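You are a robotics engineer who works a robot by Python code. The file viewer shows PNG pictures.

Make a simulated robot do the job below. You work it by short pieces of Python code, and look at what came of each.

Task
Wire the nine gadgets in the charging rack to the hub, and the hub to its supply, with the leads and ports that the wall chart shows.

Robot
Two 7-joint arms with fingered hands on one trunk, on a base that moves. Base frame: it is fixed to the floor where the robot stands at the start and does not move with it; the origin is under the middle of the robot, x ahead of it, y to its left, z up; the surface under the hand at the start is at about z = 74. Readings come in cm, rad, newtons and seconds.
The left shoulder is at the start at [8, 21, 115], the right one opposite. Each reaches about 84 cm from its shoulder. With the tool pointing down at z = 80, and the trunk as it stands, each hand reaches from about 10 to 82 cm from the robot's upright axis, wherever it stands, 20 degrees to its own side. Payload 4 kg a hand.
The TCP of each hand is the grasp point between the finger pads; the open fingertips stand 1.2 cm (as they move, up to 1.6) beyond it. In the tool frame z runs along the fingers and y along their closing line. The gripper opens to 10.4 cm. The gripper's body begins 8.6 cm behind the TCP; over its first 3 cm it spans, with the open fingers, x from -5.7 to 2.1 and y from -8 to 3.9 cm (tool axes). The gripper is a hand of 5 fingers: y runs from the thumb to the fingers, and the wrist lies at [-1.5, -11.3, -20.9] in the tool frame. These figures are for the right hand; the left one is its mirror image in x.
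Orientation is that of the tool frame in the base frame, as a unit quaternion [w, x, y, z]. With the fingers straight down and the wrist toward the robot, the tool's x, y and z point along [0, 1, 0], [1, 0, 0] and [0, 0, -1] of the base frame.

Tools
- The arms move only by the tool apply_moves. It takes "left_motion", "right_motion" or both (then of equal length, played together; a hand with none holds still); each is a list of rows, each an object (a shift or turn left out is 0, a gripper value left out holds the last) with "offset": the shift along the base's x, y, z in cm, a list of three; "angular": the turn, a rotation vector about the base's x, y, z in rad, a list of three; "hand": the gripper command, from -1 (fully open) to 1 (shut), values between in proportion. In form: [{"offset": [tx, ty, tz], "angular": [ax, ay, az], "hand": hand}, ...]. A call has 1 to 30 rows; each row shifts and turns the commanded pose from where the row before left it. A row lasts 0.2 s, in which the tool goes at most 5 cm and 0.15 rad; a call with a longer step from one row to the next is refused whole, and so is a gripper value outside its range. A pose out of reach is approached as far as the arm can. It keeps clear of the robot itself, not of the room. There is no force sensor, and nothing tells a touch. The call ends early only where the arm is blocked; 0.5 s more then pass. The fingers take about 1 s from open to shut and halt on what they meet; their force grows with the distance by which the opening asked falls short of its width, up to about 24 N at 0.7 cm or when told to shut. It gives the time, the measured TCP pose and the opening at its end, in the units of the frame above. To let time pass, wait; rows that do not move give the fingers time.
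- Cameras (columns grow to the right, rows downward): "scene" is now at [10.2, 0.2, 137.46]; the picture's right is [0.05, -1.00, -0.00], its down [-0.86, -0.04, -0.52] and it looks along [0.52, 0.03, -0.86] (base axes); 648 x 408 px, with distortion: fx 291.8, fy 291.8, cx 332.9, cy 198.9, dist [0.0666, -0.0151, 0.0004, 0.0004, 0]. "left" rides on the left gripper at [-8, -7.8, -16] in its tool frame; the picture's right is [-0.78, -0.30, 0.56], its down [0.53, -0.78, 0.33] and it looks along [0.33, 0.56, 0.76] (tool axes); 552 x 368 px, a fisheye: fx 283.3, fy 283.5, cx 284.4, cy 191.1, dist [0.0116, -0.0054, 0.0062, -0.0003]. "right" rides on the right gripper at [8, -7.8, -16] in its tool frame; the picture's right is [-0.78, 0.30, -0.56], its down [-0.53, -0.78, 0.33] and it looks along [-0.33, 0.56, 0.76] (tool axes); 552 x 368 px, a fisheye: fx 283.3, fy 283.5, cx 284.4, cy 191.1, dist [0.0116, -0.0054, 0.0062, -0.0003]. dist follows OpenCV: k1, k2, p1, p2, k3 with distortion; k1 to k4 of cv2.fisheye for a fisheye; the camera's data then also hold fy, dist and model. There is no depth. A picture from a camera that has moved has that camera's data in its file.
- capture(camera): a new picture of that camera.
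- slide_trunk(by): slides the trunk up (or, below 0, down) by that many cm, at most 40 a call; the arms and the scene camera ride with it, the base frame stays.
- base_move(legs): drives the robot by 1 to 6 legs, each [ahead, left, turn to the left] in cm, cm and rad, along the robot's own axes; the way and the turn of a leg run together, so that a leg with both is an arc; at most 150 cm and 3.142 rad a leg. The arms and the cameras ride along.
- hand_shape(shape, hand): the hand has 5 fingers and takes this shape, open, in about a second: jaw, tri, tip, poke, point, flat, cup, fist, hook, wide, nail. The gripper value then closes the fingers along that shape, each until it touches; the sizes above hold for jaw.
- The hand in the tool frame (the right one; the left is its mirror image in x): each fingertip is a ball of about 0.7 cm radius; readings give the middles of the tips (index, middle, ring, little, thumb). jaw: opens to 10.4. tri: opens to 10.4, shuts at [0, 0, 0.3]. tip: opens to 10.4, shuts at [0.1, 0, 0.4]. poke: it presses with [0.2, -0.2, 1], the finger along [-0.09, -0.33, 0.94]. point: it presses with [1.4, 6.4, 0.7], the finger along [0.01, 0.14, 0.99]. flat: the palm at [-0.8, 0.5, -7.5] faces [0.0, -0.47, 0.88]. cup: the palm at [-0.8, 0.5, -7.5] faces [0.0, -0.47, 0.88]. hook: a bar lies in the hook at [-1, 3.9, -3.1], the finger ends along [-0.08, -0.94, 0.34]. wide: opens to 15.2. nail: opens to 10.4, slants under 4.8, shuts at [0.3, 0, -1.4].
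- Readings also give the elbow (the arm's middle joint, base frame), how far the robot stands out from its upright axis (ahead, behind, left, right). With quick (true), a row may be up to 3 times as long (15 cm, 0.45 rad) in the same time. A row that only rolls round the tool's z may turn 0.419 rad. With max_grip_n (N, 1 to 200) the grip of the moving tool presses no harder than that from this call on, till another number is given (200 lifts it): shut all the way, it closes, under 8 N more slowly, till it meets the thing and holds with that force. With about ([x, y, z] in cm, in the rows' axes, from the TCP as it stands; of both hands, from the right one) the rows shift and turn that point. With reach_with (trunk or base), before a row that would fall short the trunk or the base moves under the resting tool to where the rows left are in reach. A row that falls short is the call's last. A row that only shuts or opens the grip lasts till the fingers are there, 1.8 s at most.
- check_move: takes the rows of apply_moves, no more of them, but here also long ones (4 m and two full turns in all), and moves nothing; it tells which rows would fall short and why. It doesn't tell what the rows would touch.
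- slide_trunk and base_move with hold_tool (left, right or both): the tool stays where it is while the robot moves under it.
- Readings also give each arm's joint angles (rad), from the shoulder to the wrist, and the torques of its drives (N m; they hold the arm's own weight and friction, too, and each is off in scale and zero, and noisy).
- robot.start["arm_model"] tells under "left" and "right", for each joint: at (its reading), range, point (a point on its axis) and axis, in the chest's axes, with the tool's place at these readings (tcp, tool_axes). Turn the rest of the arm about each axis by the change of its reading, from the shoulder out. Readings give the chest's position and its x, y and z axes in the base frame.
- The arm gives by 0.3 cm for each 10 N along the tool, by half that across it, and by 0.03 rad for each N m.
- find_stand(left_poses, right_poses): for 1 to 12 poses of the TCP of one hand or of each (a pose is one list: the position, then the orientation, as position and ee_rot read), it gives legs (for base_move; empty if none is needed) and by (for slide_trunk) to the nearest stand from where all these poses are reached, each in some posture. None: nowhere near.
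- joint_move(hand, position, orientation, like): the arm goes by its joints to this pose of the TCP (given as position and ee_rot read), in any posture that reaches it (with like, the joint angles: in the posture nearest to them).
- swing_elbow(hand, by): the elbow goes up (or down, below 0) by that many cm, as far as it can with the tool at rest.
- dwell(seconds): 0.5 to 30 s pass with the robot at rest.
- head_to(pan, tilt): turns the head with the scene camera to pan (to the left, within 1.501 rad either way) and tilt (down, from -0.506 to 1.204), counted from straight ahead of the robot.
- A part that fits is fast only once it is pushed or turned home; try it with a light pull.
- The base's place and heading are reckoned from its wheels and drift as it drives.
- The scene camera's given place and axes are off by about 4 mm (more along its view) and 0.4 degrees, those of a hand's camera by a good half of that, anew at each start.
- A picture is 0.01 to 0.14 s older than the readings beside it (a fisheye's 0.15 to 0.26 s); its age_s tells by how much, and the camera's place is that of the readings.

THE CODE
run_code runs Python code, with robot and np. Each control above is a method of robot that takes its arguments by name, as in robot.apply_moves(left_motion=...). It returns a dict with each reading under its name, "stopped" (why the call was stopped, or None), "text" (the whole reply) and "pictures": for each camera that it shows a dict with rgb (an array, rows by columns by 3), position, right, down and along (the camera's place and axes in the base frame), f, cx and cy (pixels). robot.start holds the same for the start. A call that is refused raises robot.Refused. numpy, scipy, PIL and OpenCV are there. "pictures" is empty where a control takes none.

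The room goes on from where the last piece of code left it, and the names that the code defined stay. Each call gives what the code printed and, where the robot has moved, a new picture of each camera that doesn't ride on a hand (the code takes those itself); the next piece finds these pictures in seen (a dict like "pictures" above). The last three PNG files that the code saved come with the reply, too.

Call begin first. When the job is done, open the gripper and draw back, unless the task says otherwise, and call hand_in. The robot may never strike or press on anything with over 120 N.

Request:
begin()

```text
The code runs in /workdir/runs/start0.
time_s: 0.0
left_position: [54.28, 32.75, 103.13]
left_ee_rot: [-0.001, 0.707, 0.707, 0.0]
left_opening: 10.35
left_shape: jaw
left_fingertips: [[-0.61, 5.75, 0.31], [1.1, 5.91, 0.42], [2.77, 5.99, 0.0], [4.25, 5.66, -1.86], [-0.04, -5.89, 0.24]]
left_joint angles: [-0.422, 1.574, 1.239, 1.632, -0.993, -1.632, -1.093]
left_joint torques: [0.22, 11.97, -5.34, -0.2, 0.78, 0.52, 0.03]
left_elbow: [34.74, 6.97, 114.76]
right_position: [40.46, -43.23, 106.73]
right_ee_rot: [-0.002, 0.707, 0.707, 0.001]
right_opening: 10.34
right_shape: jaw
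right_fingertips: [[0.64, 5.79, 0.27], [-1.06, 5.88, 0.37], [-2.79, 5.91, -0.03], [-4.33, 5.73, -1.86], [-0.03, -5.88, 0.26]]
right_joint angles: [1.241, 1.136, -0.466, 1.806, 1.082, -2.012, -0.005]
right_joint torques: [-1.13, 11.01, 2.22, 2.53, 0.06, 0.79, 0.0]
right_elbow: [15.31, -46.39, 100.85]
trunk travel left (down, up): [-52.5, 31.5]
robot x, y, heading: [-0.34, 0.02, -0.001]
stands out: [61.9, 27.0, 38.9, 53.2]
chest position: [0.34, -0.08, 115.06]
chest axes: [[1.0, 0.0, -0.0025], [0.0, 1.0, 0.001], [0.0025, -0.001, 1.0]]
head pan, tilt: [0.051, 1.026]
at 0 s; pictures: scene
```

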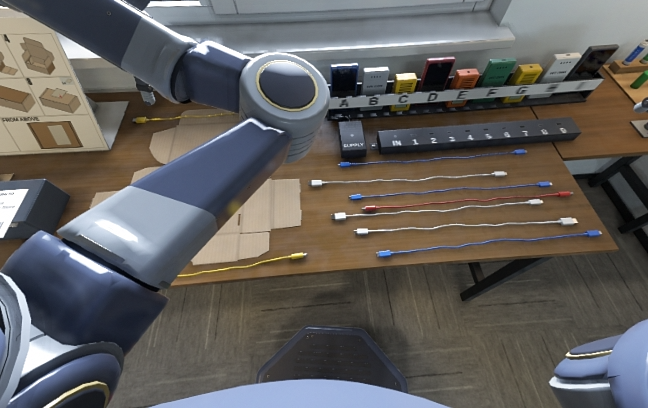

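```python
import numpy as np, cv2, json
from PIL import Image
print(robot.start.keys())
print({k:(v if k!='pictures' else None) for k,v in robot.start.items() if k in ('arm_model',)})
def save(p,name,s=2):
    im=Image.fromarray(p['rgb']); im=im.resize((im.width*s,im.height*s),Image.LANCZOS); im.save(name)
for c in ['scene','left','right']:
    r=robot.capture(camera=c)
    p=r['pictures'][c]
    print(c,{k:v for k,v in p.items() if k!='rgb'})
    save(p,c+'.png')
```

```text
dict_keys(['stopped', 'text', 'time_s', 'left_position', 'left_ee_rot', 'left_opening', 'left_shape', 'left_fingertips', 'left_joint angles', 'left_joint torques', 'left_elbow', 'right_position', 'right_ee_rot', 'right_opening', 'right_shape', 'right_fingertips', 'right_joint angles', 'right_joint torques', 'right_elbow', 'trunk travel left (down, up)', 'robot x, y, heading', 'stands out', 'chest position', 'chest axes', 'head pan, tilt', 'pictures', 'arm_model'])
{'arm_model': {'left': {'at': [-0.42237, 1.57429, 1.23936, 1.63258, -0.99362, -1.63101, -1.09345], 'range': [[-1.8675, 1.8675], [-1.15192, 2.16421], [-2.56563, 2.56563], [0.03491, 2.56563], [-2.86234, 2.86234], [-2.00713, 2.00713], [-3.00197, 3.00197]], 'point': [[7.69, 21.13, 7.01], [7.71, 21.12, 0.01], [15.92, 17.43, 0.06], [34.3, 7.1, -0.46], [35.59, 16.32, 2.6], [42.29, 34.42, 9.22], [46.53, 34.41, 3.65]], 'axis': [[-0.0025, 0.001, 1.0], [-0.4099, -0.9121, -0.0001], [-0.9121, 0.4099, -0.0062], [-0.1387, -0.2945, 0.9455], [-0.3287, -0.887, -0.3244], [0.7072, -0.4588, 0.5379], [-0.6051, 0.0009, 0.7962]], 'slides': [False, False, False, False, False, False, False], 'tcp': [53.72, 32.89, -11.65], 'tool_axes': [[0.0, 1.0, -0.0011], [1.0, 0.0, 0.0041], [0.0041, -0.0011, -1.0]]}, 'right': {'at': [1.24128, 1.13656, -0.46513, 1.80572, 1.08245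, -2.01306, -0.00471], 'range': [[-1.8675, 1.8675], [-1.15192, 2.16421], [-2.56563, 2.56563], [0.03491, 2.56563], [-2.86234, 2.86234], [-2.00713, 2.00713], [-3.00197, 3.00197]], 'point': [[7.69, -20.87, 7.05], [7.71, -20.88, 0.05], [10.36, -28.61, -3.72], [15.46, -46.22, -14.15], [19.06, -44.5, -5.19], [28.45, -44.58, 12.92], [32.69, -44.58, 7.35]], 'axis': [[0.0025, -0.001, -1.0], [-0.9462, -0.3236, -0.0021], [0.2947, -0.8588, -0.4191], [-0.7856, -0.4674, 0.4054], [0.4606, -0.0042, 0.8876], [-0.0037, -1.0, -0.0028], [0.6051, -0.0001, -0.7961]], 'slides': [False, False, False, False, False, False, False], 'tcp': [39.88, -43.08, -7.96], 'tool_axes': [[0.0, 1.0, -0.0001], [1.0, 0.0, 0.0042], [0.0042, -0.0001, -1.0]]}}}
scene {'position': array([ 10.2 ,   0.2 , 137.46]), 'right': array([ 0.0501, -0.9987, -0.0012]), 'down': array([-0.8556, -0.0423, -0.5159]), 'along': array([ 0.5152,  0.0269, -0.8566]), 'f': 291.8, 'cx': 332.9, 'cy': 198.9, 'fy': 291.8, 'dist': array([ 0.0666, -0.0151,  0.0004,  0.0004,  0.    ]), 'model': 'radial', 'age_s': 0.049}
left {'position': array([ 46.54,  24.65, 119.09]), 'right': array([-0.2964, -0.7763, -0.5564]), 'down': array([-0.7769,  0.5348, -0.3324]), 'along': array([ 0.5555,  0.3337, -0.7616]), 'f': 283.3, 'cx': 284.4, 'cy': 191.1, 'fy': 283.5, 'dist': array([ 0.0116, -0.0054,  0.0062, -0.0003]), 'model': 'fisheye', 'age_s': 0.199}
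right {'position': array([ 32.76, -35.27, 122.72]), 'right': array([ 0.2972, -0.7768,  0.5552]), 'down': array([-0.7765, -0.535 , -0.3329]), 'along': array([ 0.5556, -0.3322, -0.7622]), 'f': 283.3, 'cx': 284.4, 'cy': 191.1, 'fy': 283.5, 'dist': array([ 0.0116, -0.0054,  0.0062, -0.0003]), 'model': 'fisheye', 'age_s': 0.243}
at 0 s; pictures: scene.png, left.png, right.png
```

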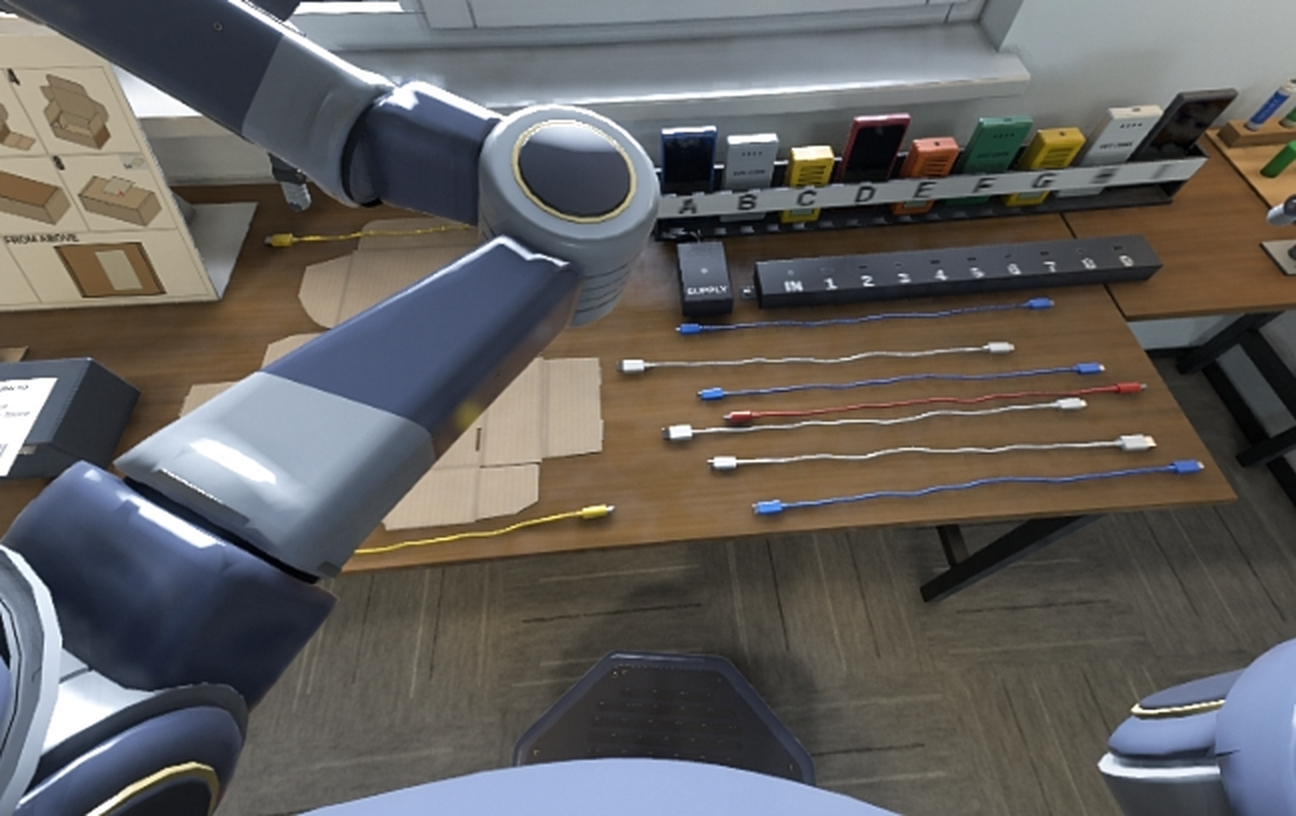

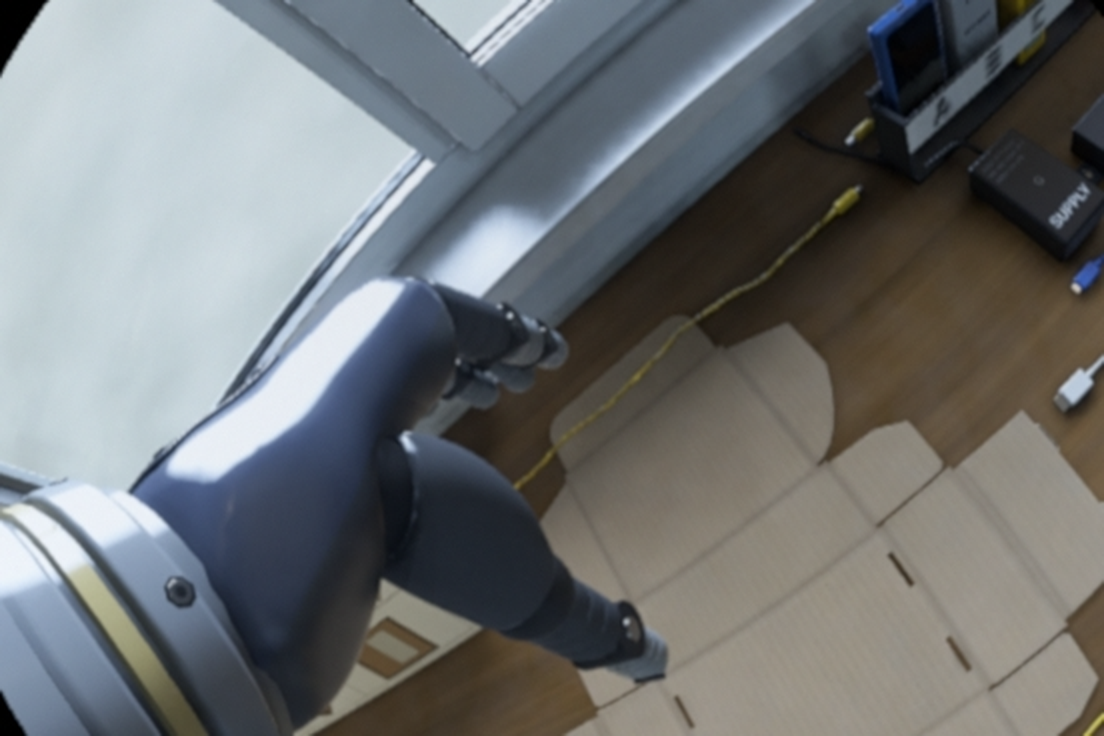

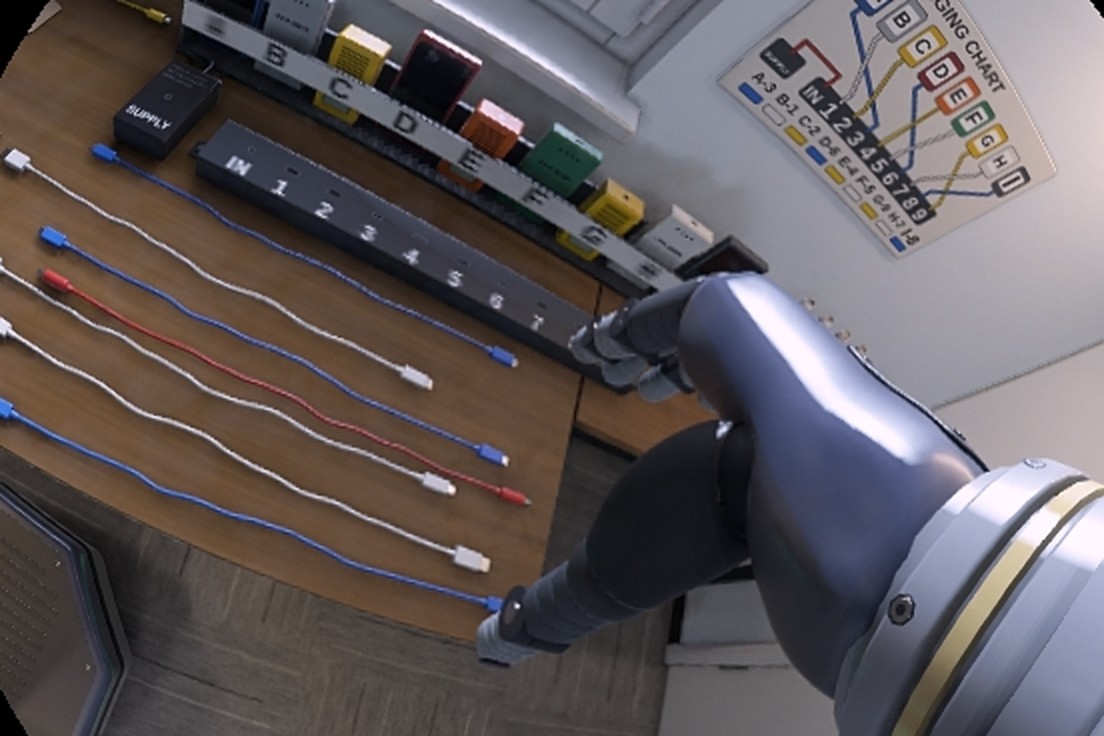

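```python
def cap(c):
    return robot.capture(camera=c)['pictures'][c]
r=robot.head_to(pan=-0.75,tilt=0.45)
print(r['text'])
p=cap('scene'); save(p,'a.png',2)
P_chart=p
r=robot.head_to(pan=0.5,tilt=0.8)
p=cap('scene'); save(p,'b.png',2)
```

```text
time_s: 1.5
left_position: [54.29, 32.74, 103.1]
left_ee_rot: [-0.001, 0.707, 0.707, 0.0]
left_opening: 10.35
left_shape: jaw
left_fingertips: [[-0.61, 5.75, 0.31], [1.1, 5.91, 0.42], [2.77, 5.99, 0.0], [4.25, 5.66, -1.86], [-0.04, -5.89, 0.24]]
left_joint angles: [-0.422, 1.573, 1.239, 1.632, -0.995, -1.63, -1.093]
left_joint torques: [0.57, 12.27, -5.31, 0.0, 0.85, 0.39, 0.02]
left_elbow: [34.32, 7.14, 114.19]
right_position: [40.47, -43.25, 106.74]
right_ee_rot: [-0.002, 0.707, 0.707, 0.001]
right_opening: 10.34
right_shape: jaw
right_fingertips: [[0.64, 5.79, 0.27], [-1.06, 5.88, 0.37], [-2.79, 5.91, -0.03], [-4.33, 5.73, -1.86], [-0.03, -5.88, 0.26]]
right_joint angles: [1.241, 1.138, -0.466, 1.805, 1.082, -2.014, -0.005]
right_joint torques: [-1.09, 10.8, 2.09, 2.64, 0.06, 0.78, -0.01]
right_elbow: [15.31, -46.39, 100.85]
trunk travel left (down, up): [-52.5, 31.5]
robot x, y, heading: [-0.34, 0.02, -0.001]
stands out: [61.9, 27.0, 38.9, 53.3]
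chest position: [0.34, -0.08, 115.06]
chest axes: [[1.0, 0.0, -0.0025], [0.0, 1.0, 0.0011], [0.0025, -0.0011, 1.0]]
head pan, tilt: [-0.75, 0.45]
at 3 s; pictures: scene, a.png, b.png
```

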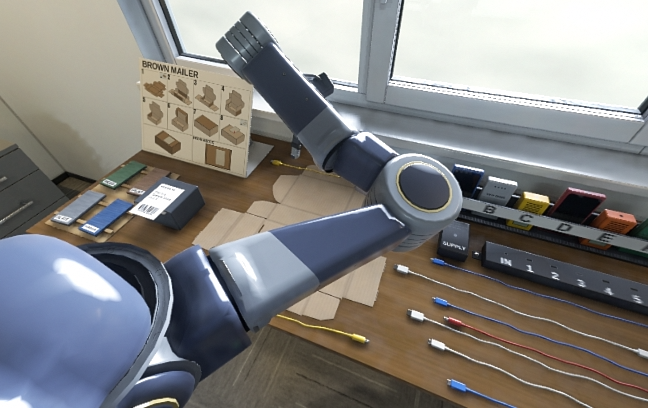

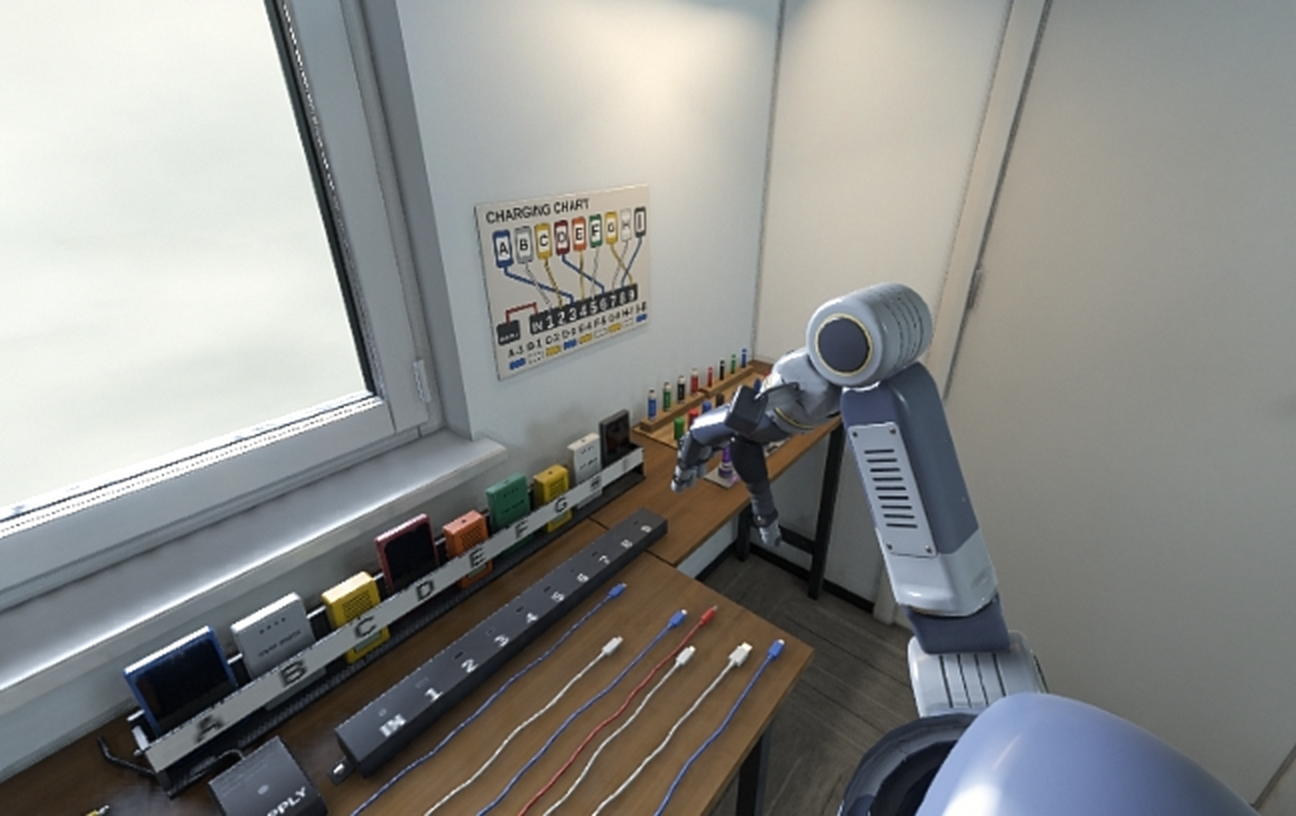

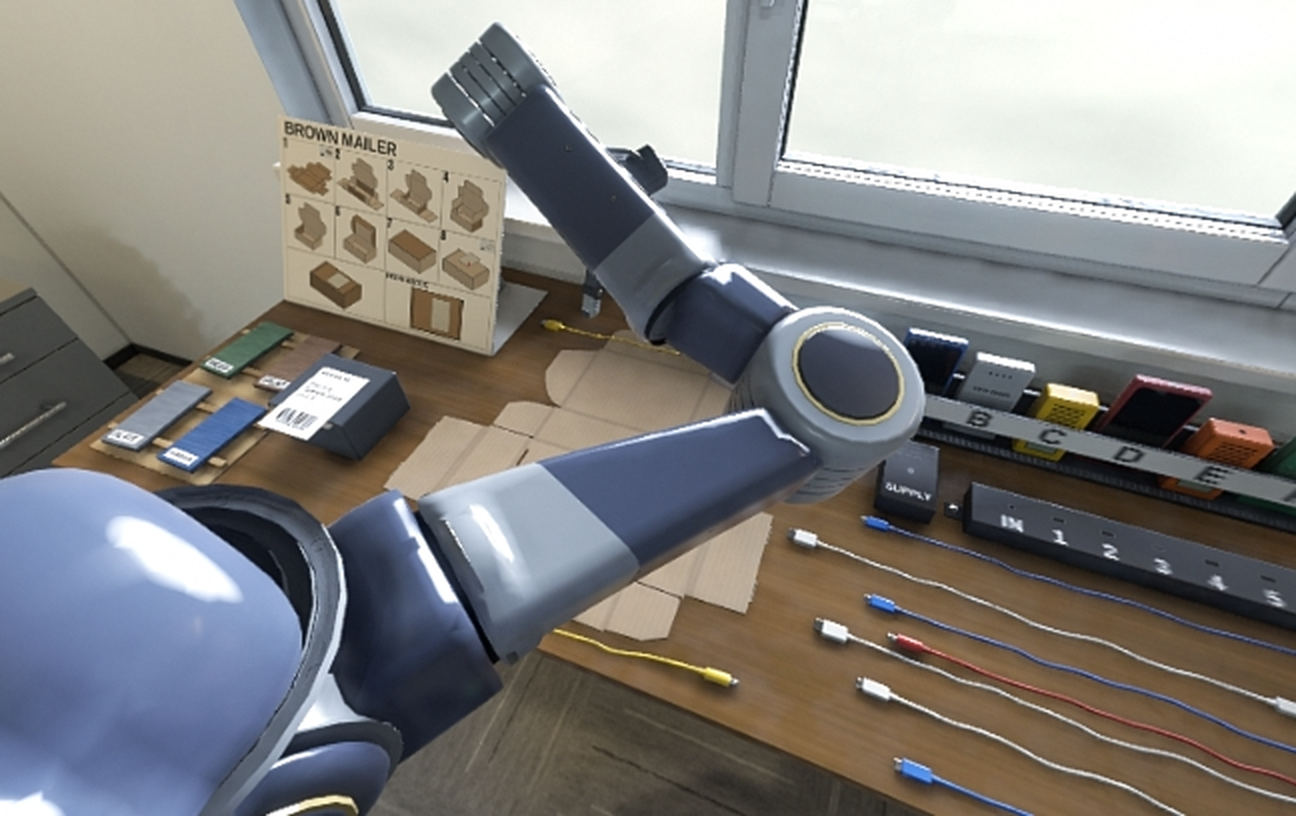

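```python
from scipy.spatial.transform import Rotation as Rot
def Kmat(p): return np.array([[p['f'],0,p['cx']],[0,p.get('fy',p['f']),p['cy']],[0,0,1.]])
def Rcam(p): return np.stack([p['right'],p['down'],p['along']],1)
def ray(p,uv):
    uv=np.array(uv,float).reshape(-1,1,2)
    if p['model']=='fisheye': n=cv2.fisheye.undistortPoints(uv,Kmat(p),np.array(p['dist'],float))
    else: n=cv2.undistortPoints(uv,Kmat(p),np.array(p['dist'],float))
    n=n.reshape(-1,2); d=np.c_[n,np.ones(len(n))]@Rcam(p).T
    return d/np.linalg.norm(d,axis=1,keepdims=True)
def hit(p,uv,z):
    d=ray(p,uv); t=(z-p['position'][2])/d[:,2]
    return p['position']+d*t[:,None]
def proj(p,X):
    X=np.array(X,float).reshape(-1,3); c=(X-p['position'])@Rcam(p)
    if p['model']=='fisheye':
        r=np.hypot(c[:,0],c[:,1]); th=np.arctan2(r,c[:,2]); k=p['dist']
        td=th*(1+k[0]*th**2+k[1]*th**4+k[2]*th**6+k[3]*th**8)
        s=td/np.maximum(r,1e-9)
        return np.c_[p['f']*c[:,0]*s+p['cx'],p['fy']*c[:,1]*s+p['cy']]
    x=c[:,0]/c[:,2]; y=c[:,1]/c[:,2]; k=p['dist']; r2=x*x+y*y
    g=1+k[0]*r2+k[1]*r2**2+k[4]*r2**3
    xd=x*g+2*k[2]*x*y+k[3]*(r2+2*x*x); yd=y*g+k[2]*(r2+2*y*y)+2*k[3]*x*y
    return np.c_[p['f']*xd+p['cx'],p['fy']*yd+p['cy']]
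def tri(obs):
    A=np.zeros((3,3));b=np.zeros(3)
    for p,uv in obs:
        d=ray(p,uv)[0]; M=np.eye(3)-np.outer(d,d); A+=M; b+=M@p['position']
    X=np.linalg.solve(A,b)
    return X,[np.round(proj(p,X)[0]-np.array(uv),1).tolist() for p,uv in obs]
def crop(p,box,name,s=6,gain=1.0,grid=False):
    x0,y0,x1,y1=box
    a=p['rgb'][y0:y1,x0:x1].astype(float)
    if gain!=1: a=255*(a/255)**(1/gain)
    a=cv2.resize(a.clip(0,255).astype(np.uint8),None,fx=s,fy=s,interpolation=cv2.INTER_CUBIC)
    if grid:
        st=10 if s>=5 else 20
        for x in range((x0//st+1)*st,x1,st):
            X=int((x-x0+.5)*s); cv2.line(a,(X,0),(X,8),(0,255,0),1); cv2.putText(a,str(x),(X-12,20),0,.35,(0,255,0),1)
        for y in range((y0//st+1)*st,y1,st):
            Y=int((y-y0+.5)*s); cv2.line(a,(0,Y),(8,Y),(0,255,0),1); cv2.putText(a,str(y),(10,Y+4),0,.35,(0,255,0),1)
    if name: Image.fromarray(a).save(name)
    return a
crop(P_chart,(230,85,335,195),'a.png',8)
pr=cap('right'); crop(pr,(350,0,535,135),'b.png',6)
p0=robot.start['pictures']['scene']
print(np.round(hit(p0,[(617,249),(175,285),(340,163),(525,152),(378,255),(600,233),(305,255),(135,120),(380,153),(580,135)],74),1))
```

```text
[[ 38.6 -60.9  74. ]
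 [ 25.5  34.5  74. ]
 [ 59.9   0.8  74. ]
 [ 65.9 -49.4  74. ]
 [ 34.1  -8.8  74. ]
 [ 42.3 -59.   74. ]
 [ 33.2   7.8  74. ]
 [ 72.5  61.6  74. ]
 [ 64.  -10.2  74. ]
 [ 72.6 -65.7  74. ]]
at 3 s; pictures: a.png, b.png
```

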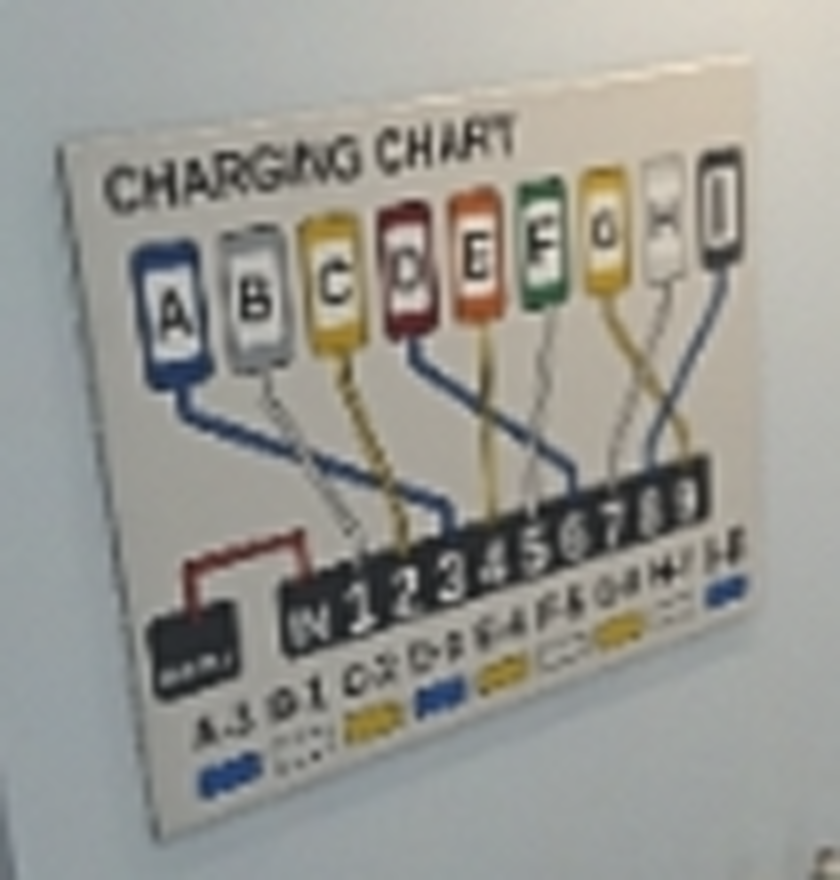

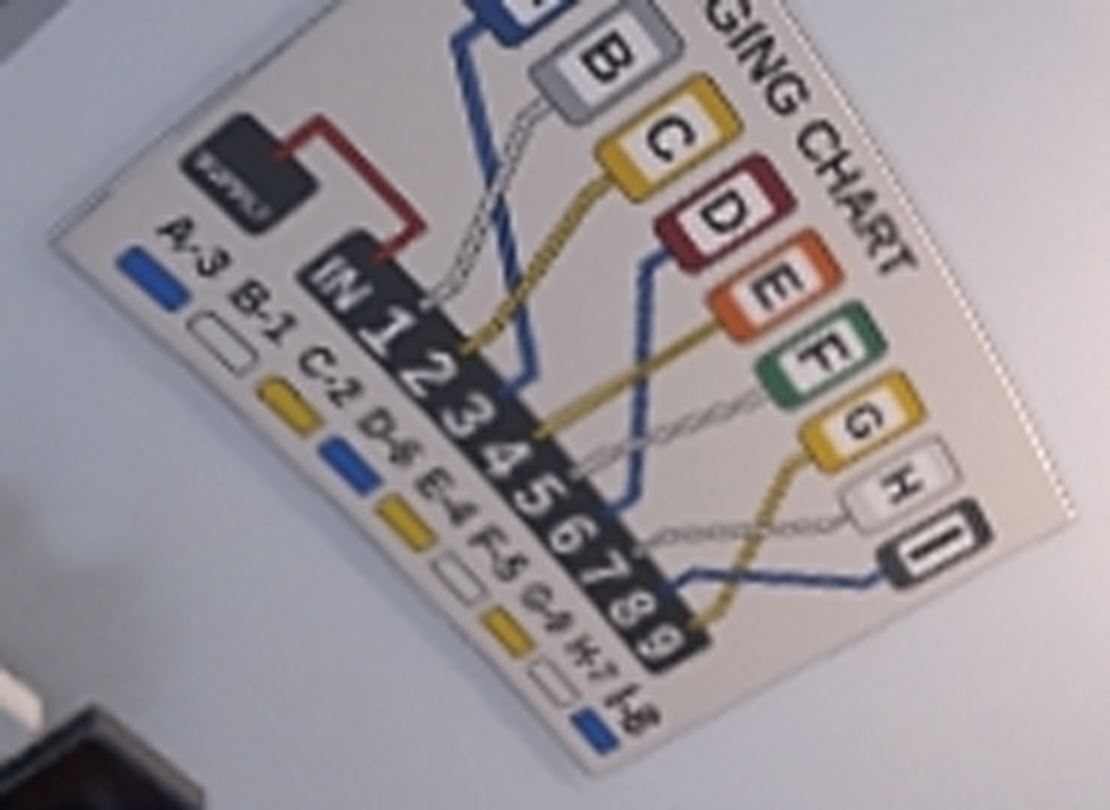

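```python
import time
S={'r':r}
def upd(r):
    S['r']=r
    if r.get('stopped'): print('STOPPED:',r['stopped'])
    return r
def q2R(q): return Rot.from_quat([q[1],q[2],q[3],q[0]]).as_matrix()
def R2q(R):
    q=Rot.from_matrix(R).as_quat(); return [float(q[3]),float(q[0]),float(q[1]),float(q[2])]
def pose(h):
    r=S['r']; return np.array(r[h+'_position'],float),q2R(r[h+'_ee_rot'])
def rows_to(p0,R0,p1,R1,step=4.0,astep=0.12,hand=None,nmin=1):
    d=np.array(p1,float)-p0; w=Rot.from_matrix(R1@R0.T).as_rotvec()
    n=int(max(nmin,np.ceil(np.linalg.norm(d)/step),np.ceil(np.linalg.norm(w)/astep)))
    rows=[]
    for i in range(n):
        row={'offset':(d/n).tolist(),'angular':(w/n).tolist()}
        if hand is not None: row['hand']=hand
        rows.append(row)
    return rows
def play(h,rows,**kw):
    for i in range(0,len(rows),30):
        r=upd(getattr(robot,'apply_moves')(**{h+'_motion':rows[i:i+30]},**kw))
        if r.get('stopped'): break
    return r
def goto(h,p1=None,R1=None,step=4.0,astep=0.12,hand=None,**kw):
    p0,R0=pose(h)
    if p1 is None: p1=p0
    if R1 is None: R1=R0
    r=play(h,rows_to(p0,R0,p1,R1,step,astep,hand),**kw)
    p,R=pose(h)
    e=np.linalg.norm(p-p1); ea=np.linalg.norm(Rot.from_matrix(R@R1.T).as_rotvec())
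    if e>0.3 or ea>0.03: print('goto err',h,np.round(p-p1,2),round(ea,3))
    return r
def chk(h,p1,R1):
    p0,R0=pose(h)
    return robot.check_move(**{h+'_motion':rows_to(p0,R0,p1,R1,1000,10)})
np.set_printoptions(precision=2,suppress=True,linewidth=160)
upd(robot.head_to(pan=-0.7,tilt=0.7))
ims=[]
for sh in ['tri','tip','nail']:
    r=upd(robot.hand_shape(shape=sh,hand='right'))
    print(sh,r['right_opening'],r['right_fingertips'])
    for g in [0.3,0.6,1.0]:
        r=upd(robot.apply_moves(right_motion=[{'hand':g}]))
        print('  ',g,r['right_opening'],r['right_fingertips'], list(r['pictures'].keys()))
        if g==0.6:
            ims.append(np.vstack([cap('right')['rgb'][:,100:500],cap('scene')['rgb'][:368,200:600]]))
Image.fromarray(np.hstack(ims)).save('a.png')
print(r['time_s'])
```

```text
tri 10.2 [[0.79, 5.86, 0.26], [-0.94, 5.86, 0.42], [-2.49, -0.68, -5.17], [-3.64, -0.9, -5.47], [-0.03, -5.88, 0.26]]
   0.3 3.59 [[0.93, 2.48, 0.4], [-0.8, 2.51, 0.39], [-2.46, -0.69, -5.5], [-3.7, -0.8, -6.25], [-0.07, -2.55, 0.27]] []
   0.6 2.27 [[0.84, 1.7, 0.43], [-0.71, 1.76, 0.32], [-2.46, -0.69, -5.5], [-3.7, -0.8, -6.25], [0.01, -1.65, 0.11]] []
   1.0 0.0 [[0.8, 0.25, 0.37], [-0.91, 0.15, 0.35], [-2.49, -0.72, -5.73], [-3.61, -0.89, -6.28], [-0.03, -0.49, 0.24]] []
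tip 9.55 [[0.21, 5.24, 0.35], [-0.87, -0.62, -4.37], [-2.49, -0.84, -5.65], [-3.61, -0.89, -6.28], [0.0, -5.37, 0.29]]
   0.3 3.5 [[0.04, 2.54, 0.44], [-0.89, -0.45, -4.65], [-2.55, -0.74, -5.54], [-3.63, -0.8, -6.14], [0.01, -2.6, 0.35]] []
   0.6 1.99 [[0.13, 1.37, 0.28], [-0.91, -0.36, -4.8], [-2.52, -0.73, -5.52], [-3.55, -0.81, -6.17], [-0.02, -1.52, 0.14]] []
   1.0 0.01 [[0.22, 0.37, 0.38], [-0.87, -0.41, -4.94], [-2.47, -0.65, -5.67], [-3.62, -0.87, -6.41], [0.02, -0.54, 0.34]] []
nail 9.51 [[0.02, 5.35, 0.33], [-0.95, -0.4, -4.63], [-2.47, -0.65, -5.67], [-3.6, -0.73, -6.22], [0.05, -5.32, 0.3]]
   0.3 3.42 [[0.19, 2.21, -1.42], [-0.86, -0.39, -4.85], [-2.49, -0.73, -5.56], [-3.56, -0.78, -6.19], [0.1, -2.53, -1.58]] []
   0.6 2.02 [[0.23, 1.76, -1.3], [-0.96, -0.35, -4.75], [-2.5, -0.68, -5.51], [-3.56, -0.78, -6.19], [0.21, -1.9, -1.44]] []
   1.0 0.01 [[0.39, 0.49, -1.21], [-0.96, -0.35, -4.75], [-2.43, -0.68, -5.39], [-3.56, -0.78, -6.19], [0.22, -0.72, -1.42]] []
22.3
at 22 s; pictures: scene, a.png
```

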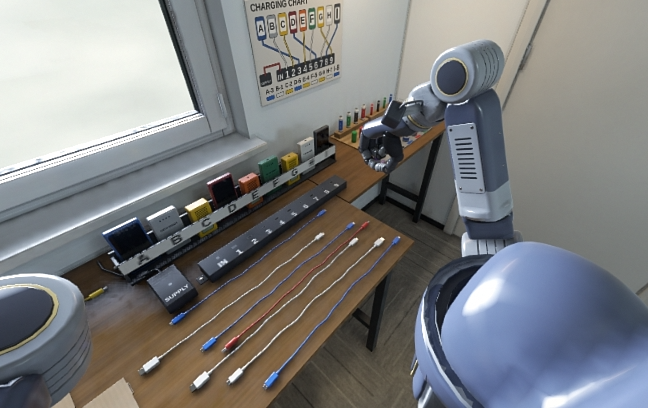

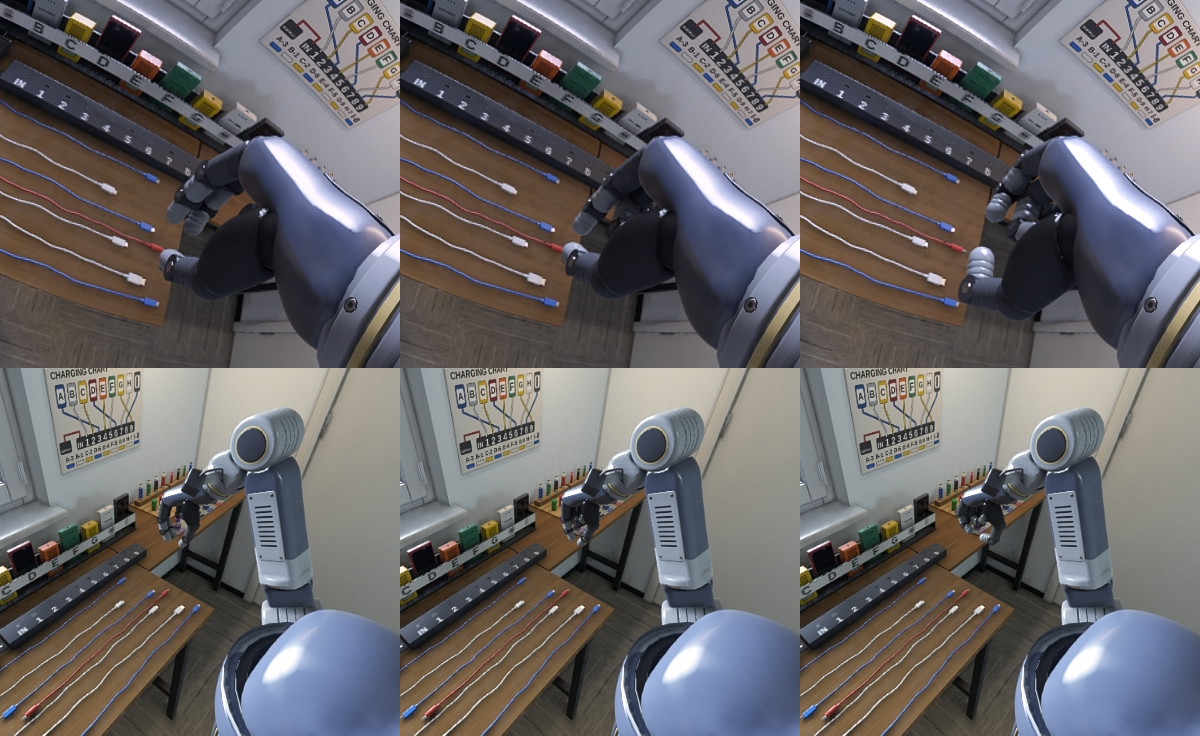

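```python
AM=robot.start['arm_model']
def rodr(a,t):
    a=a/np.linalg.norm(a); K=np.array([[0,-a[2],a[1]],[a[2],0,-a[0]],[-a[1],a[0],0]])
    return np.eye(3)+np.sin(t)*K+(1-np.cos(t))*K@K
AMn={h:{k:np.array(v) for k,v in AM[h].items()} for h in AM}
def fk(h,q):
    m=AMn[h]; R=np.eye(3); t=np.zeros(3); pts=[];axs=[]
    for i in range(7):
        pts.append(R@m['point'][i]+t); axs.append(R@m['axis'][i])
        Ri=rodr(m['axis'][i],q[i]-m['at'][i]); ti=m['point'][i]-Ri@m['point'][i]
        t=R@ti+t; R=R@Ri
    return R@m['tcp']+t, R@m['tool_axes'].T, np.array(pts), np.array(axs)
def chest():
    r=S['r']; return np.array(r['chest position']),np.array(r['chest axes']).T
def ik(h,p,R,q0,ch=None,it=60):
    c,C=ch or chest(); p=C.T@(np.array(p)-c); R=C.T@R
    q=np.array(q0,float); lo,hi=AMn[h]['range'].T
    for k in range(it):
        pp,RR,pts,axs=fk(h,q)
        e=np.r_[(p-pp)/30,Rot.from_matrix(R@RR.T).as_rotvec()]
        if np.linalg.norm(e)<1e-3: return q,True
        J=np.r_[np.cross(axs,pp-pts).T/30,axs.T]
        w=np.ones(7)
        for rep in range(2):
            Jw=J*w; dq=w*(Jw.T@np.linalg.solve(Jw@Jw.T+0.003*np.eye(6),e))
            bl=((q<=lo+1e-6)&(dq<0))|((q>=hi-1e-6)&(dq>0))
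            if not bl.any(): break
            w[bl]=0
        m=np.abs(dq).max()
        if m>0.4: dq*=0.4/m
        q=np.clip(q+dq,lo,hi)
    return q,False
rng=np.random.default_rng(0)
def ikall(h,p,R,n=25,ch=None):
    lo,hi=AMn[h]['range'].T; out=[]
    for i in range(n):
        q,ok=ik(h,p,R,lo+(hi-lo)*(0.1+0.8*rng.random(7)),ch)
        if ok: out.append((float(np.minimum(q-lo,hi-q).min()),q))
    out.sort(key=lambda a:-a[0]); return out
R00=np.array([[0,1,0],[1,0,0],[0,0,-1.]]).T
def mkR(h,yaw,tilt,pitch=0):
    s=1 if h=='right' else -1
    return rodr(np.array([0,0,1.]),np.radians(yaw))@R00@rodr(np.array([0,1.,0]),-s*np.radians(tilt))@rodr(np.array([1.,0,0]),np.radians(pitch))
print(mkR('right',98,45))
for h in ['left','right']:
    c,C=chest(); pp,RR,_,_=fk(h,S['r'][h+'_joint angles']); print(C@pp+c,pose(h)[0])
for name,p,yaw,tilt in [('ins hub',(66,-15,80),98,45),('ins hub',(70,-50,80),98,45),('ins gad',(75,-15,88),98,45),('ins gad',(80,-50,88),98,45),('pickL',(50,-5,75),8,-45),('pickR',(50,-50,75),188,-45),('pickR',(40,-30,75),188,-45),('pickR',(40,0,75),188,-45)]:
    o=ikall('right',p,mkR('right',yaw,tilt))
    print(name,p,len(o))
    for m,q in o[:3]:
        c,C=chest(); print('   ',round(m,2),q,'elbow',C@fk('right',q)[2][3]+c)
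```

```text
[[-0.7  -0.14  0.7 ]
 [-0.1   0.99  0.1 ]
 [-0.71  0.   -0.71]]
[ 54.01  32.87 103.26] [ 54.28  32.74 103.1 ]
[ 40.1  -43.07 107.08] [ 40.23 -43.22 106.77]
ins hub (66, -15, 80) 15
    0.99 [ 0.71  1.06 -1.47  1.03 -1.23  0.71  1.03] elbow [ 26.47 -39.5  100.2 ]
    0.99 [ 0.67  0.92 -1.19  1.03 -1.51  0.85  1.07] elbow [ 25.25 -37.04  96.37]
    0.99 [ 0.64  0.87 -1.07  1.03 -1.61  0.91  1.07] elbow [ 24.89 -35.73  95.02]
ins hub (70, -50, 80) 0
ins gad (75, -15, 88) 16
    0.53 [ 0.11  1.09  0.06  0.57  0.84 -1.24 -2.25] elbow [ 33.55 -23.68  99.38]
    0.53 [ 0.39  1.24 -1.11  0.57 -1.27  0.95  0.96] elbow [ 33.33 -33.25 104.41]
    0.53 [ 0.4   1.28 -1.26  0.57  2.03 -0.91 -2.2 ] elbow [ 33.52 -33.95 105.77]
ins gad (80, -50, 88) 0
pickL (50, -5, 75) 15
    1.02 [ 0.68  0.22 -0.78  1.45  0.94 -0.99 -0.  ] elbow [ 11.24 -25.34  85.5 ]
    0.99 [ 0.56  0.2  -0.62  1.45  0.92 -1.02 -0.03] elbow [ 11.16 -24.28  85.35]
    0.94 [ 0.21  0.17 -0.2   1.45  0.87 -1.07 -0.08] elbow [ 11.12 -22.01  85.18]
pickR (50, -50, 75) 14
    0.29 [0.09 1.21 2.27 0.33 0.09 1.47 0.08] elbow [ 36.56 -21.88 105.57]
    0.29 [ 0.04  1.09  1.51  0.33  0.87  1.53 -0.03] elbow [ 34.63 -20.13 101.05]
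    0.29 [ 0.39  1.17 -2.04  0.33 -1.99  1.71  0.24] elbow [ 33.29 -33.24 104.3 ]
pickR (40, -30, 75) 16
    0.55 [-0.79  1.15  1.97  1.08  0.86  1.46  0.03] elbow [ 26.15   0.07 103.49]
    0.54 [-0.8   1.13  1.95  1.08  0.89  1.47  0.01] elbow [ 25.86   0.08 103.07]
    0.54 [-0.8   1.13  1.94  1.08  0.89  1.47  0.01] elbow [ 25.84   0.07 103.02]
pickR (40, 0, 75) 0
at 22 s; pictures: none, as the robot has not moved
```

```python
upd(robot.hand_shape(shape='tip',hand='right'))
upd(robot.apply_moves(right_motion=[{'hand':0.5}]))
o=ikall('left',(30,35,100),mkR('left',-30,0))
c,C=chest()
for m,q in o[:8]: print(round(m,2),q,C@fk('left',q)[2][3]+c)
goto('left',(38,36,104),mkR('left',-10,0))
print(S['r']['left_elbow'],S['r']['left_joint angles'])
upd(robot.head_to(pan=0.0,tilt=0.95))
```

```text
0.13 [-1.42 -0.97  2.34  2.14  1.6  -1.88 -0.31] [ 2.91 44.5  96.99]
0.1 [-1.44 -0.95  2.37  2.14 -1.56  1.91  2.83] [ 3.66 44.19 96.41]
0.07 [-1.47 -0.92  2.41  2.14  1.56 -1.94 -0.31] [ 4.47 43.86 95.84]
0.06 [-0.11  2.1   1.58  2.14  1.5   1.81  0.64] [ 33.57  16.34 130.25]
0.06 [-0.11  2.1   1.59  2.14 -1.64 -1.8  -2.5 ] [ 33.53  16.35 130.33]
0.05 [-0.1   2.12  1.59  2.14 -1.65 -1.79 -2.5 ] [ 33.32  16.37 130.67]
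0.03 [ 1.63  0.9  -0.69  2.14  1.54 -1.98 -0.31] [ 5.36 43.49 95.25]
0.03 [ 1.63  0.9  -0.69  2.14  1.54 -1.98 -0.31] [ 5.4  43.47 95.22]
[34.95, 10.74, 123.26] [-0.297, 1.864, 1.318, 2.03, -1.325, -1.874, -1.836]
at 28 s; pictures: scene
```

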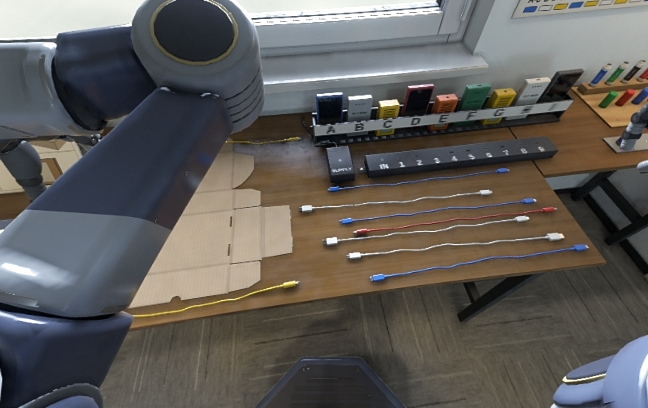

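```python
def show_ik(h,p,R,k=6):
    o=ikall(h,p,R); c,C=chest()
    for m,q in o[:k]: print(round(m,2),q,C@fk(h,q)[2][3]+c)
    return o
Rl=mkR('left',-10,-20,35)
print(Rl)
o=show_ik('left',(48,36,102),Rl)
Rl2=mkR('left',-10,-20,-35)
print(Rl2)
o=show_ik('left',(48,36,102),Rl2)
```

```text
[[ 0.16  0.77 -0.61]
 [ 0.93 -0.34 -0.18]
 [-0.34 -0.54 -0.77]]
0.29 [ 0.99  1.74 -1.53  0.98  2.05 -1.72 -0.12] [ 22.54  46.9  120.08]
0.21 [ 0.03  1.96  1.95  0.98 -1.91 -1.79 -1.07] [ 35.55  20.14 127.06]
0.08 [-0.    1.81  1.66  0.98 -1.64 -1.93 -1.1 ] [ 37.09  18.99 122.4 ]
0.06 [ 0.85  2.1  -2.32  0.98 -0.36  1.46  2.74] [ 23.51  40.99 131.37]
0.04 [0.16 2.13 2.4  0.98 0.86 1.61 2.17] [ 32.61  23.78 132.11]
0.03 [-0.01  1.77  1.58  0.98 -1.56 -1.97 -1.11] [ 37.4   18.91 121.02]
[[ 0.16  0.84  0.52]
 [ 0.93  0.05 -0.38]
 [-0.34  0.54 -0.77]]
0.59 [ 1.14  0.52 -0.33  1.92  1.15 -1.42 -0.23] [12.97 33.29 88.  ]
0.47 [ 0.87  0.5   0.01  1.92  1.07 -1.53 -0.29] [16.13 30.57 87.68]
0.4 [ 0.7   0.5   0.21  1.92  1.01 -1.61 -0.33] [18.11 28.92 87.82]
0.39 [ 1.47  0.63 -0.76  1.92  1.28 -1.22 -0.15] [ 8.25 37.52 89.86]
0.36 [ 1.5   0.64 -0.8   1.92  1.3  -1.19 -0.15] [ 7.75 38.01 90.19]
0.31 [-1.44 -0.84  2.03  1.92  1.44 -0.96 -0.09] [ 3.35 42.33 94.3 ]
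at 28 s; pictures: none, as the robot has not moved
```

```python
upd(robot.hand_shape(shape='tip',hand='left'))
try:
    r=upd(robot.joint_move(hand='left',position=[46,36,104],orientation=R2q(Rl2),like=[1.14,0.52,-0.33,1.92,1.15,-1.42,-0.23]))
    print(r['left_position'],r['left_joint angles'],r['left_elbow'])
except robot.Refused as e: print(e)
print(chk('right',(48,-14,86),mkR('right',8,0))['text'])
```

```text
it found no way there; nothing moved
every row is in reach
right fingertips at the last pose, as now bent (base frame): [[50.1, -13.7, 85.7], [47.8, -14.9, 90.8], [47.7, -16.6, 91.6], [47.8, -17.8, 92.3], [46.0, -14.3, 85.8]]
at 29 s; pictures: scene
```

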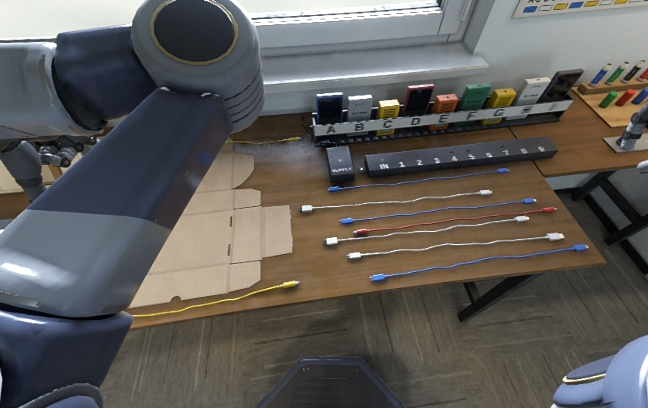

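```python
print(chk('left',(48,36,104),Rl2)['text'])
goto('left',(48,36,104),Rl2)
print(S['r']['left_elbow'],S['r']['left_joint angles'])
r=upd(robot.swing_elbow(hand='left',by=-30))
print(r['left_elbow'],r['left_joint angles'])
```

```text
every row is in reach
left fingertips at the last pose, as now bent (base frame): [[52.9, 36.2, 106.9], [45.4, 38.6, 106.9], [45.0, 40.3, 106.8], [44.9, 41.6, 106.5], [43.1, 35.7, 100.6]]
[35.84, 19.26, 126.28] [-0.003, 1.936, 1.913, 1.93, -0.756, -1.894, -1.796]
[37.28, 17.03, 120.61] [-0.065, 1.745, 1.758, 1.932, -0.555, -2.009, -1.625]
at 32 s; pictures: scene
```

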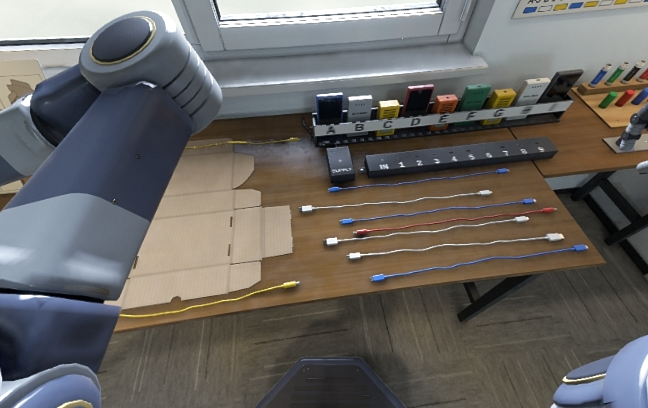

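```python
Rl3=mkR('left',-20,0,-75)
goto('left',(55,30,112),Rl3)
print(S['r']['left_elbow'],S['r']['left_joint angles'])
r=upd(robot.swing_elbow(hand='left',by=-40))
print(r['left_elbow'],r['left_joint angles'])
```

```text
goto err left [-1.59  1.55 -1.71] 0.161
[34.66, 19.42, 128.49] [-0.009, 1.998, 2.253, 1.915, -0.349, -2.021, -2.203]
[34.66, 19.42, 128.49] [-0.009, 1.998, 2.25, 1.913, -0.349, -2.019, -2.201]
at 34 s; pictures: scene
```

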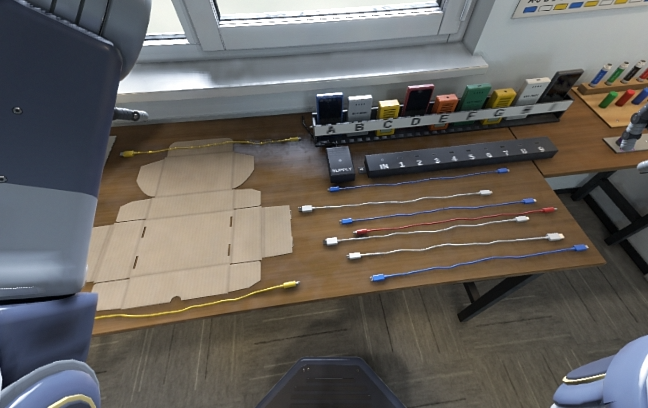

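```python
def fkw(h,q):
    c,C=chest(); p,R,pts,_=fk(h,q); return C@p+c,C@R,pts@C.T+c
qa=np.array(S['r']['left_joint angles']); qb=np.array([1.14,0.52,-0.33,1.92,1.15,-1.42,-0.23])
for t in np.linspace(0,1,9):
    p,R,pts=fkw('left',qa+(qb-qa)*t); print(round(t,2),p,'elb',pts[3],'wr',pts[5],'z',R[:,2])
```

```text
0.0 [ 53.2   31.72 110.17] elb [ 34.75  19.21 128.46] wr [ 31.25  40.7  107.72] z [ 0.86 -0.33 -0.39]
0.12 [ 48.06  47.01 109.7 ] elb [ 36.92  23.04 122.77] wr [ 24.23  47.39 110.53] z [ 0.86  0.03 -0.51]
0.25 [ 41.16  57.04 113.27] elb [ 37.32  27.31 116.68] wr [ 18.29  50.52 115.03] z [ 0.78  0.33 -0.53]
0.38 [ 36.53  61.31 118.51] elb [ 35.85  31.41 110.52] wr [ 15.05  51.04 119.8 ] z [ 0.7   0.52 -0.5 ]
0.5 [ 36.18  61.1  122.2 ] elb [ 32.67  34.73 104.59] wr [ 14.98  50.24 123.31] z [ 0.67  0.58 -0.47]
0.62 [ 39.46  58.02 121.86] elb [28.19 36.77 99.18] wr [ 17.46  49.18 124.37] z [ 0.68  0.52 -0.51]
0.75 [ 43.94  52.87 116.91] elb [22.99 37.24 94.51] wr [ 21.22  48.2  122.45] z [ 0.7   0.34 -0.63]
0.88 [ 47.15  45.56 109.1 ] elb [17.7  36.04 90.74] wr [ 24.99  46.95 117.79] z [ 0.65  0.03 -0.76]
1.0 [ 47.95  36.01 101.71] elb [12.94 33.32 87.91] wr [ 27.93  44.65 111.37] z [ 0.51 -0.37 -0.78]
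at 34 s; pictures: none, as the robot has not moved
```

```python
def jgo(h,qb,n=4):
    qa=np.array(S['r'][h+'_joint angles'])
    for t in np.linspace(0,1,n+1)[1:]:
        q=qa+(np.array(qb)-qa)*t; p,R,_=fkw(h,q)
        try: r=upd(robot.joint_move(hand=h,position=p.tolist(),orientation=R2q(R),like=q.tolist()))
        except robot.Refused as e:
            print('refused',t,e); return False
        if r['stopped']: return False
    print(r[h+'_position'],r[h+'_joint angles'],r[h+'_elbow']); return True
jgo('left',qb,4)
```

```text
[47.86, 36.09, 102.03] [-0.037, 1.773, 1.843, 1.927, -0.604, -1.967, -1.719] [37.34, 17.79, 121.41]
at 40 s; pictures: scene
```

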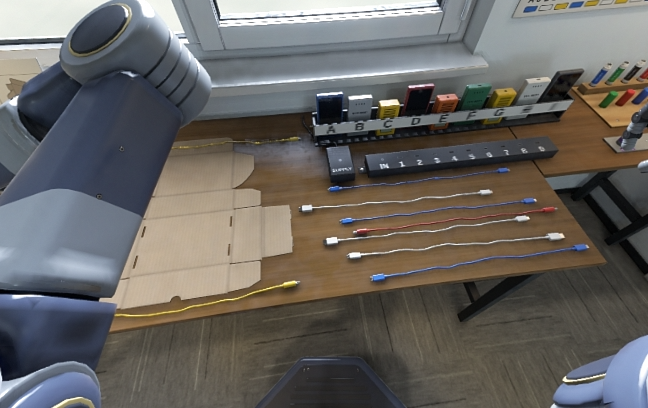

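```python
q=qa+(qb-qa)*0.5; p,R,_=fkw('left',q); print(q)
goto('left',p,R)
print(S['r']['left_elbow'],S['r']['left_joint angles'])
r=upd(robot.swing_elbow(hand='left',by=-30))
print(r['left_elbow'],r['left_joint angles'])
```

```text
[ 0.57  1.26  0.96  1.92  0.4  -1.72 -1.22]
[35.38, 28.64, 124.74] [0.346, 1.911, 1.491, 1.909, -0.234, -1.782, -1.939]
[19.18, 40.58, 95.11] [1.072, 0.908, 0.325, 1.909, 0.81, -1.393, -0.782]
at 45 s; pictures: scene
```

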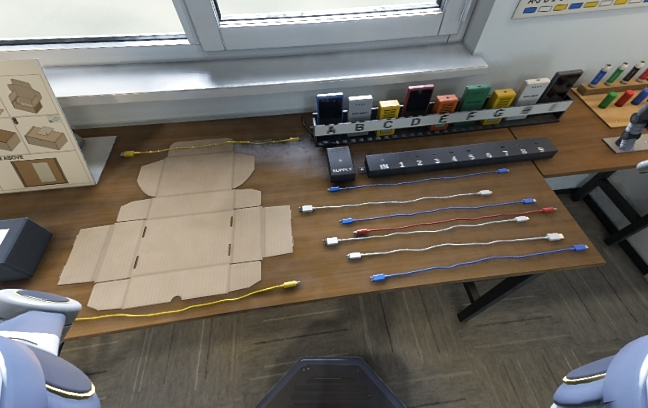

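```python
goto('right',(50,-16,90),mkR('right',30,20))
goto('right',(52,-12,81),mkR('right',50,35))
print(S['r']['right_elbow'],S['r']['right_joint angles'])
robot.dwell(seconds=0.5)
p1=cap('right'); save(p1,'a.png',2); print(p1['position'])
```

```text
goto err right [ 0.13 -0.17 -0.36] 0.008
[21.3, -39.63, 95.04] [0.862, 0.84, -1.686, 1.841, 0.201, -1.068, 0.037]
[34.96 -7.72 89.84]
at 50 s; pictures: scene, a.png
```

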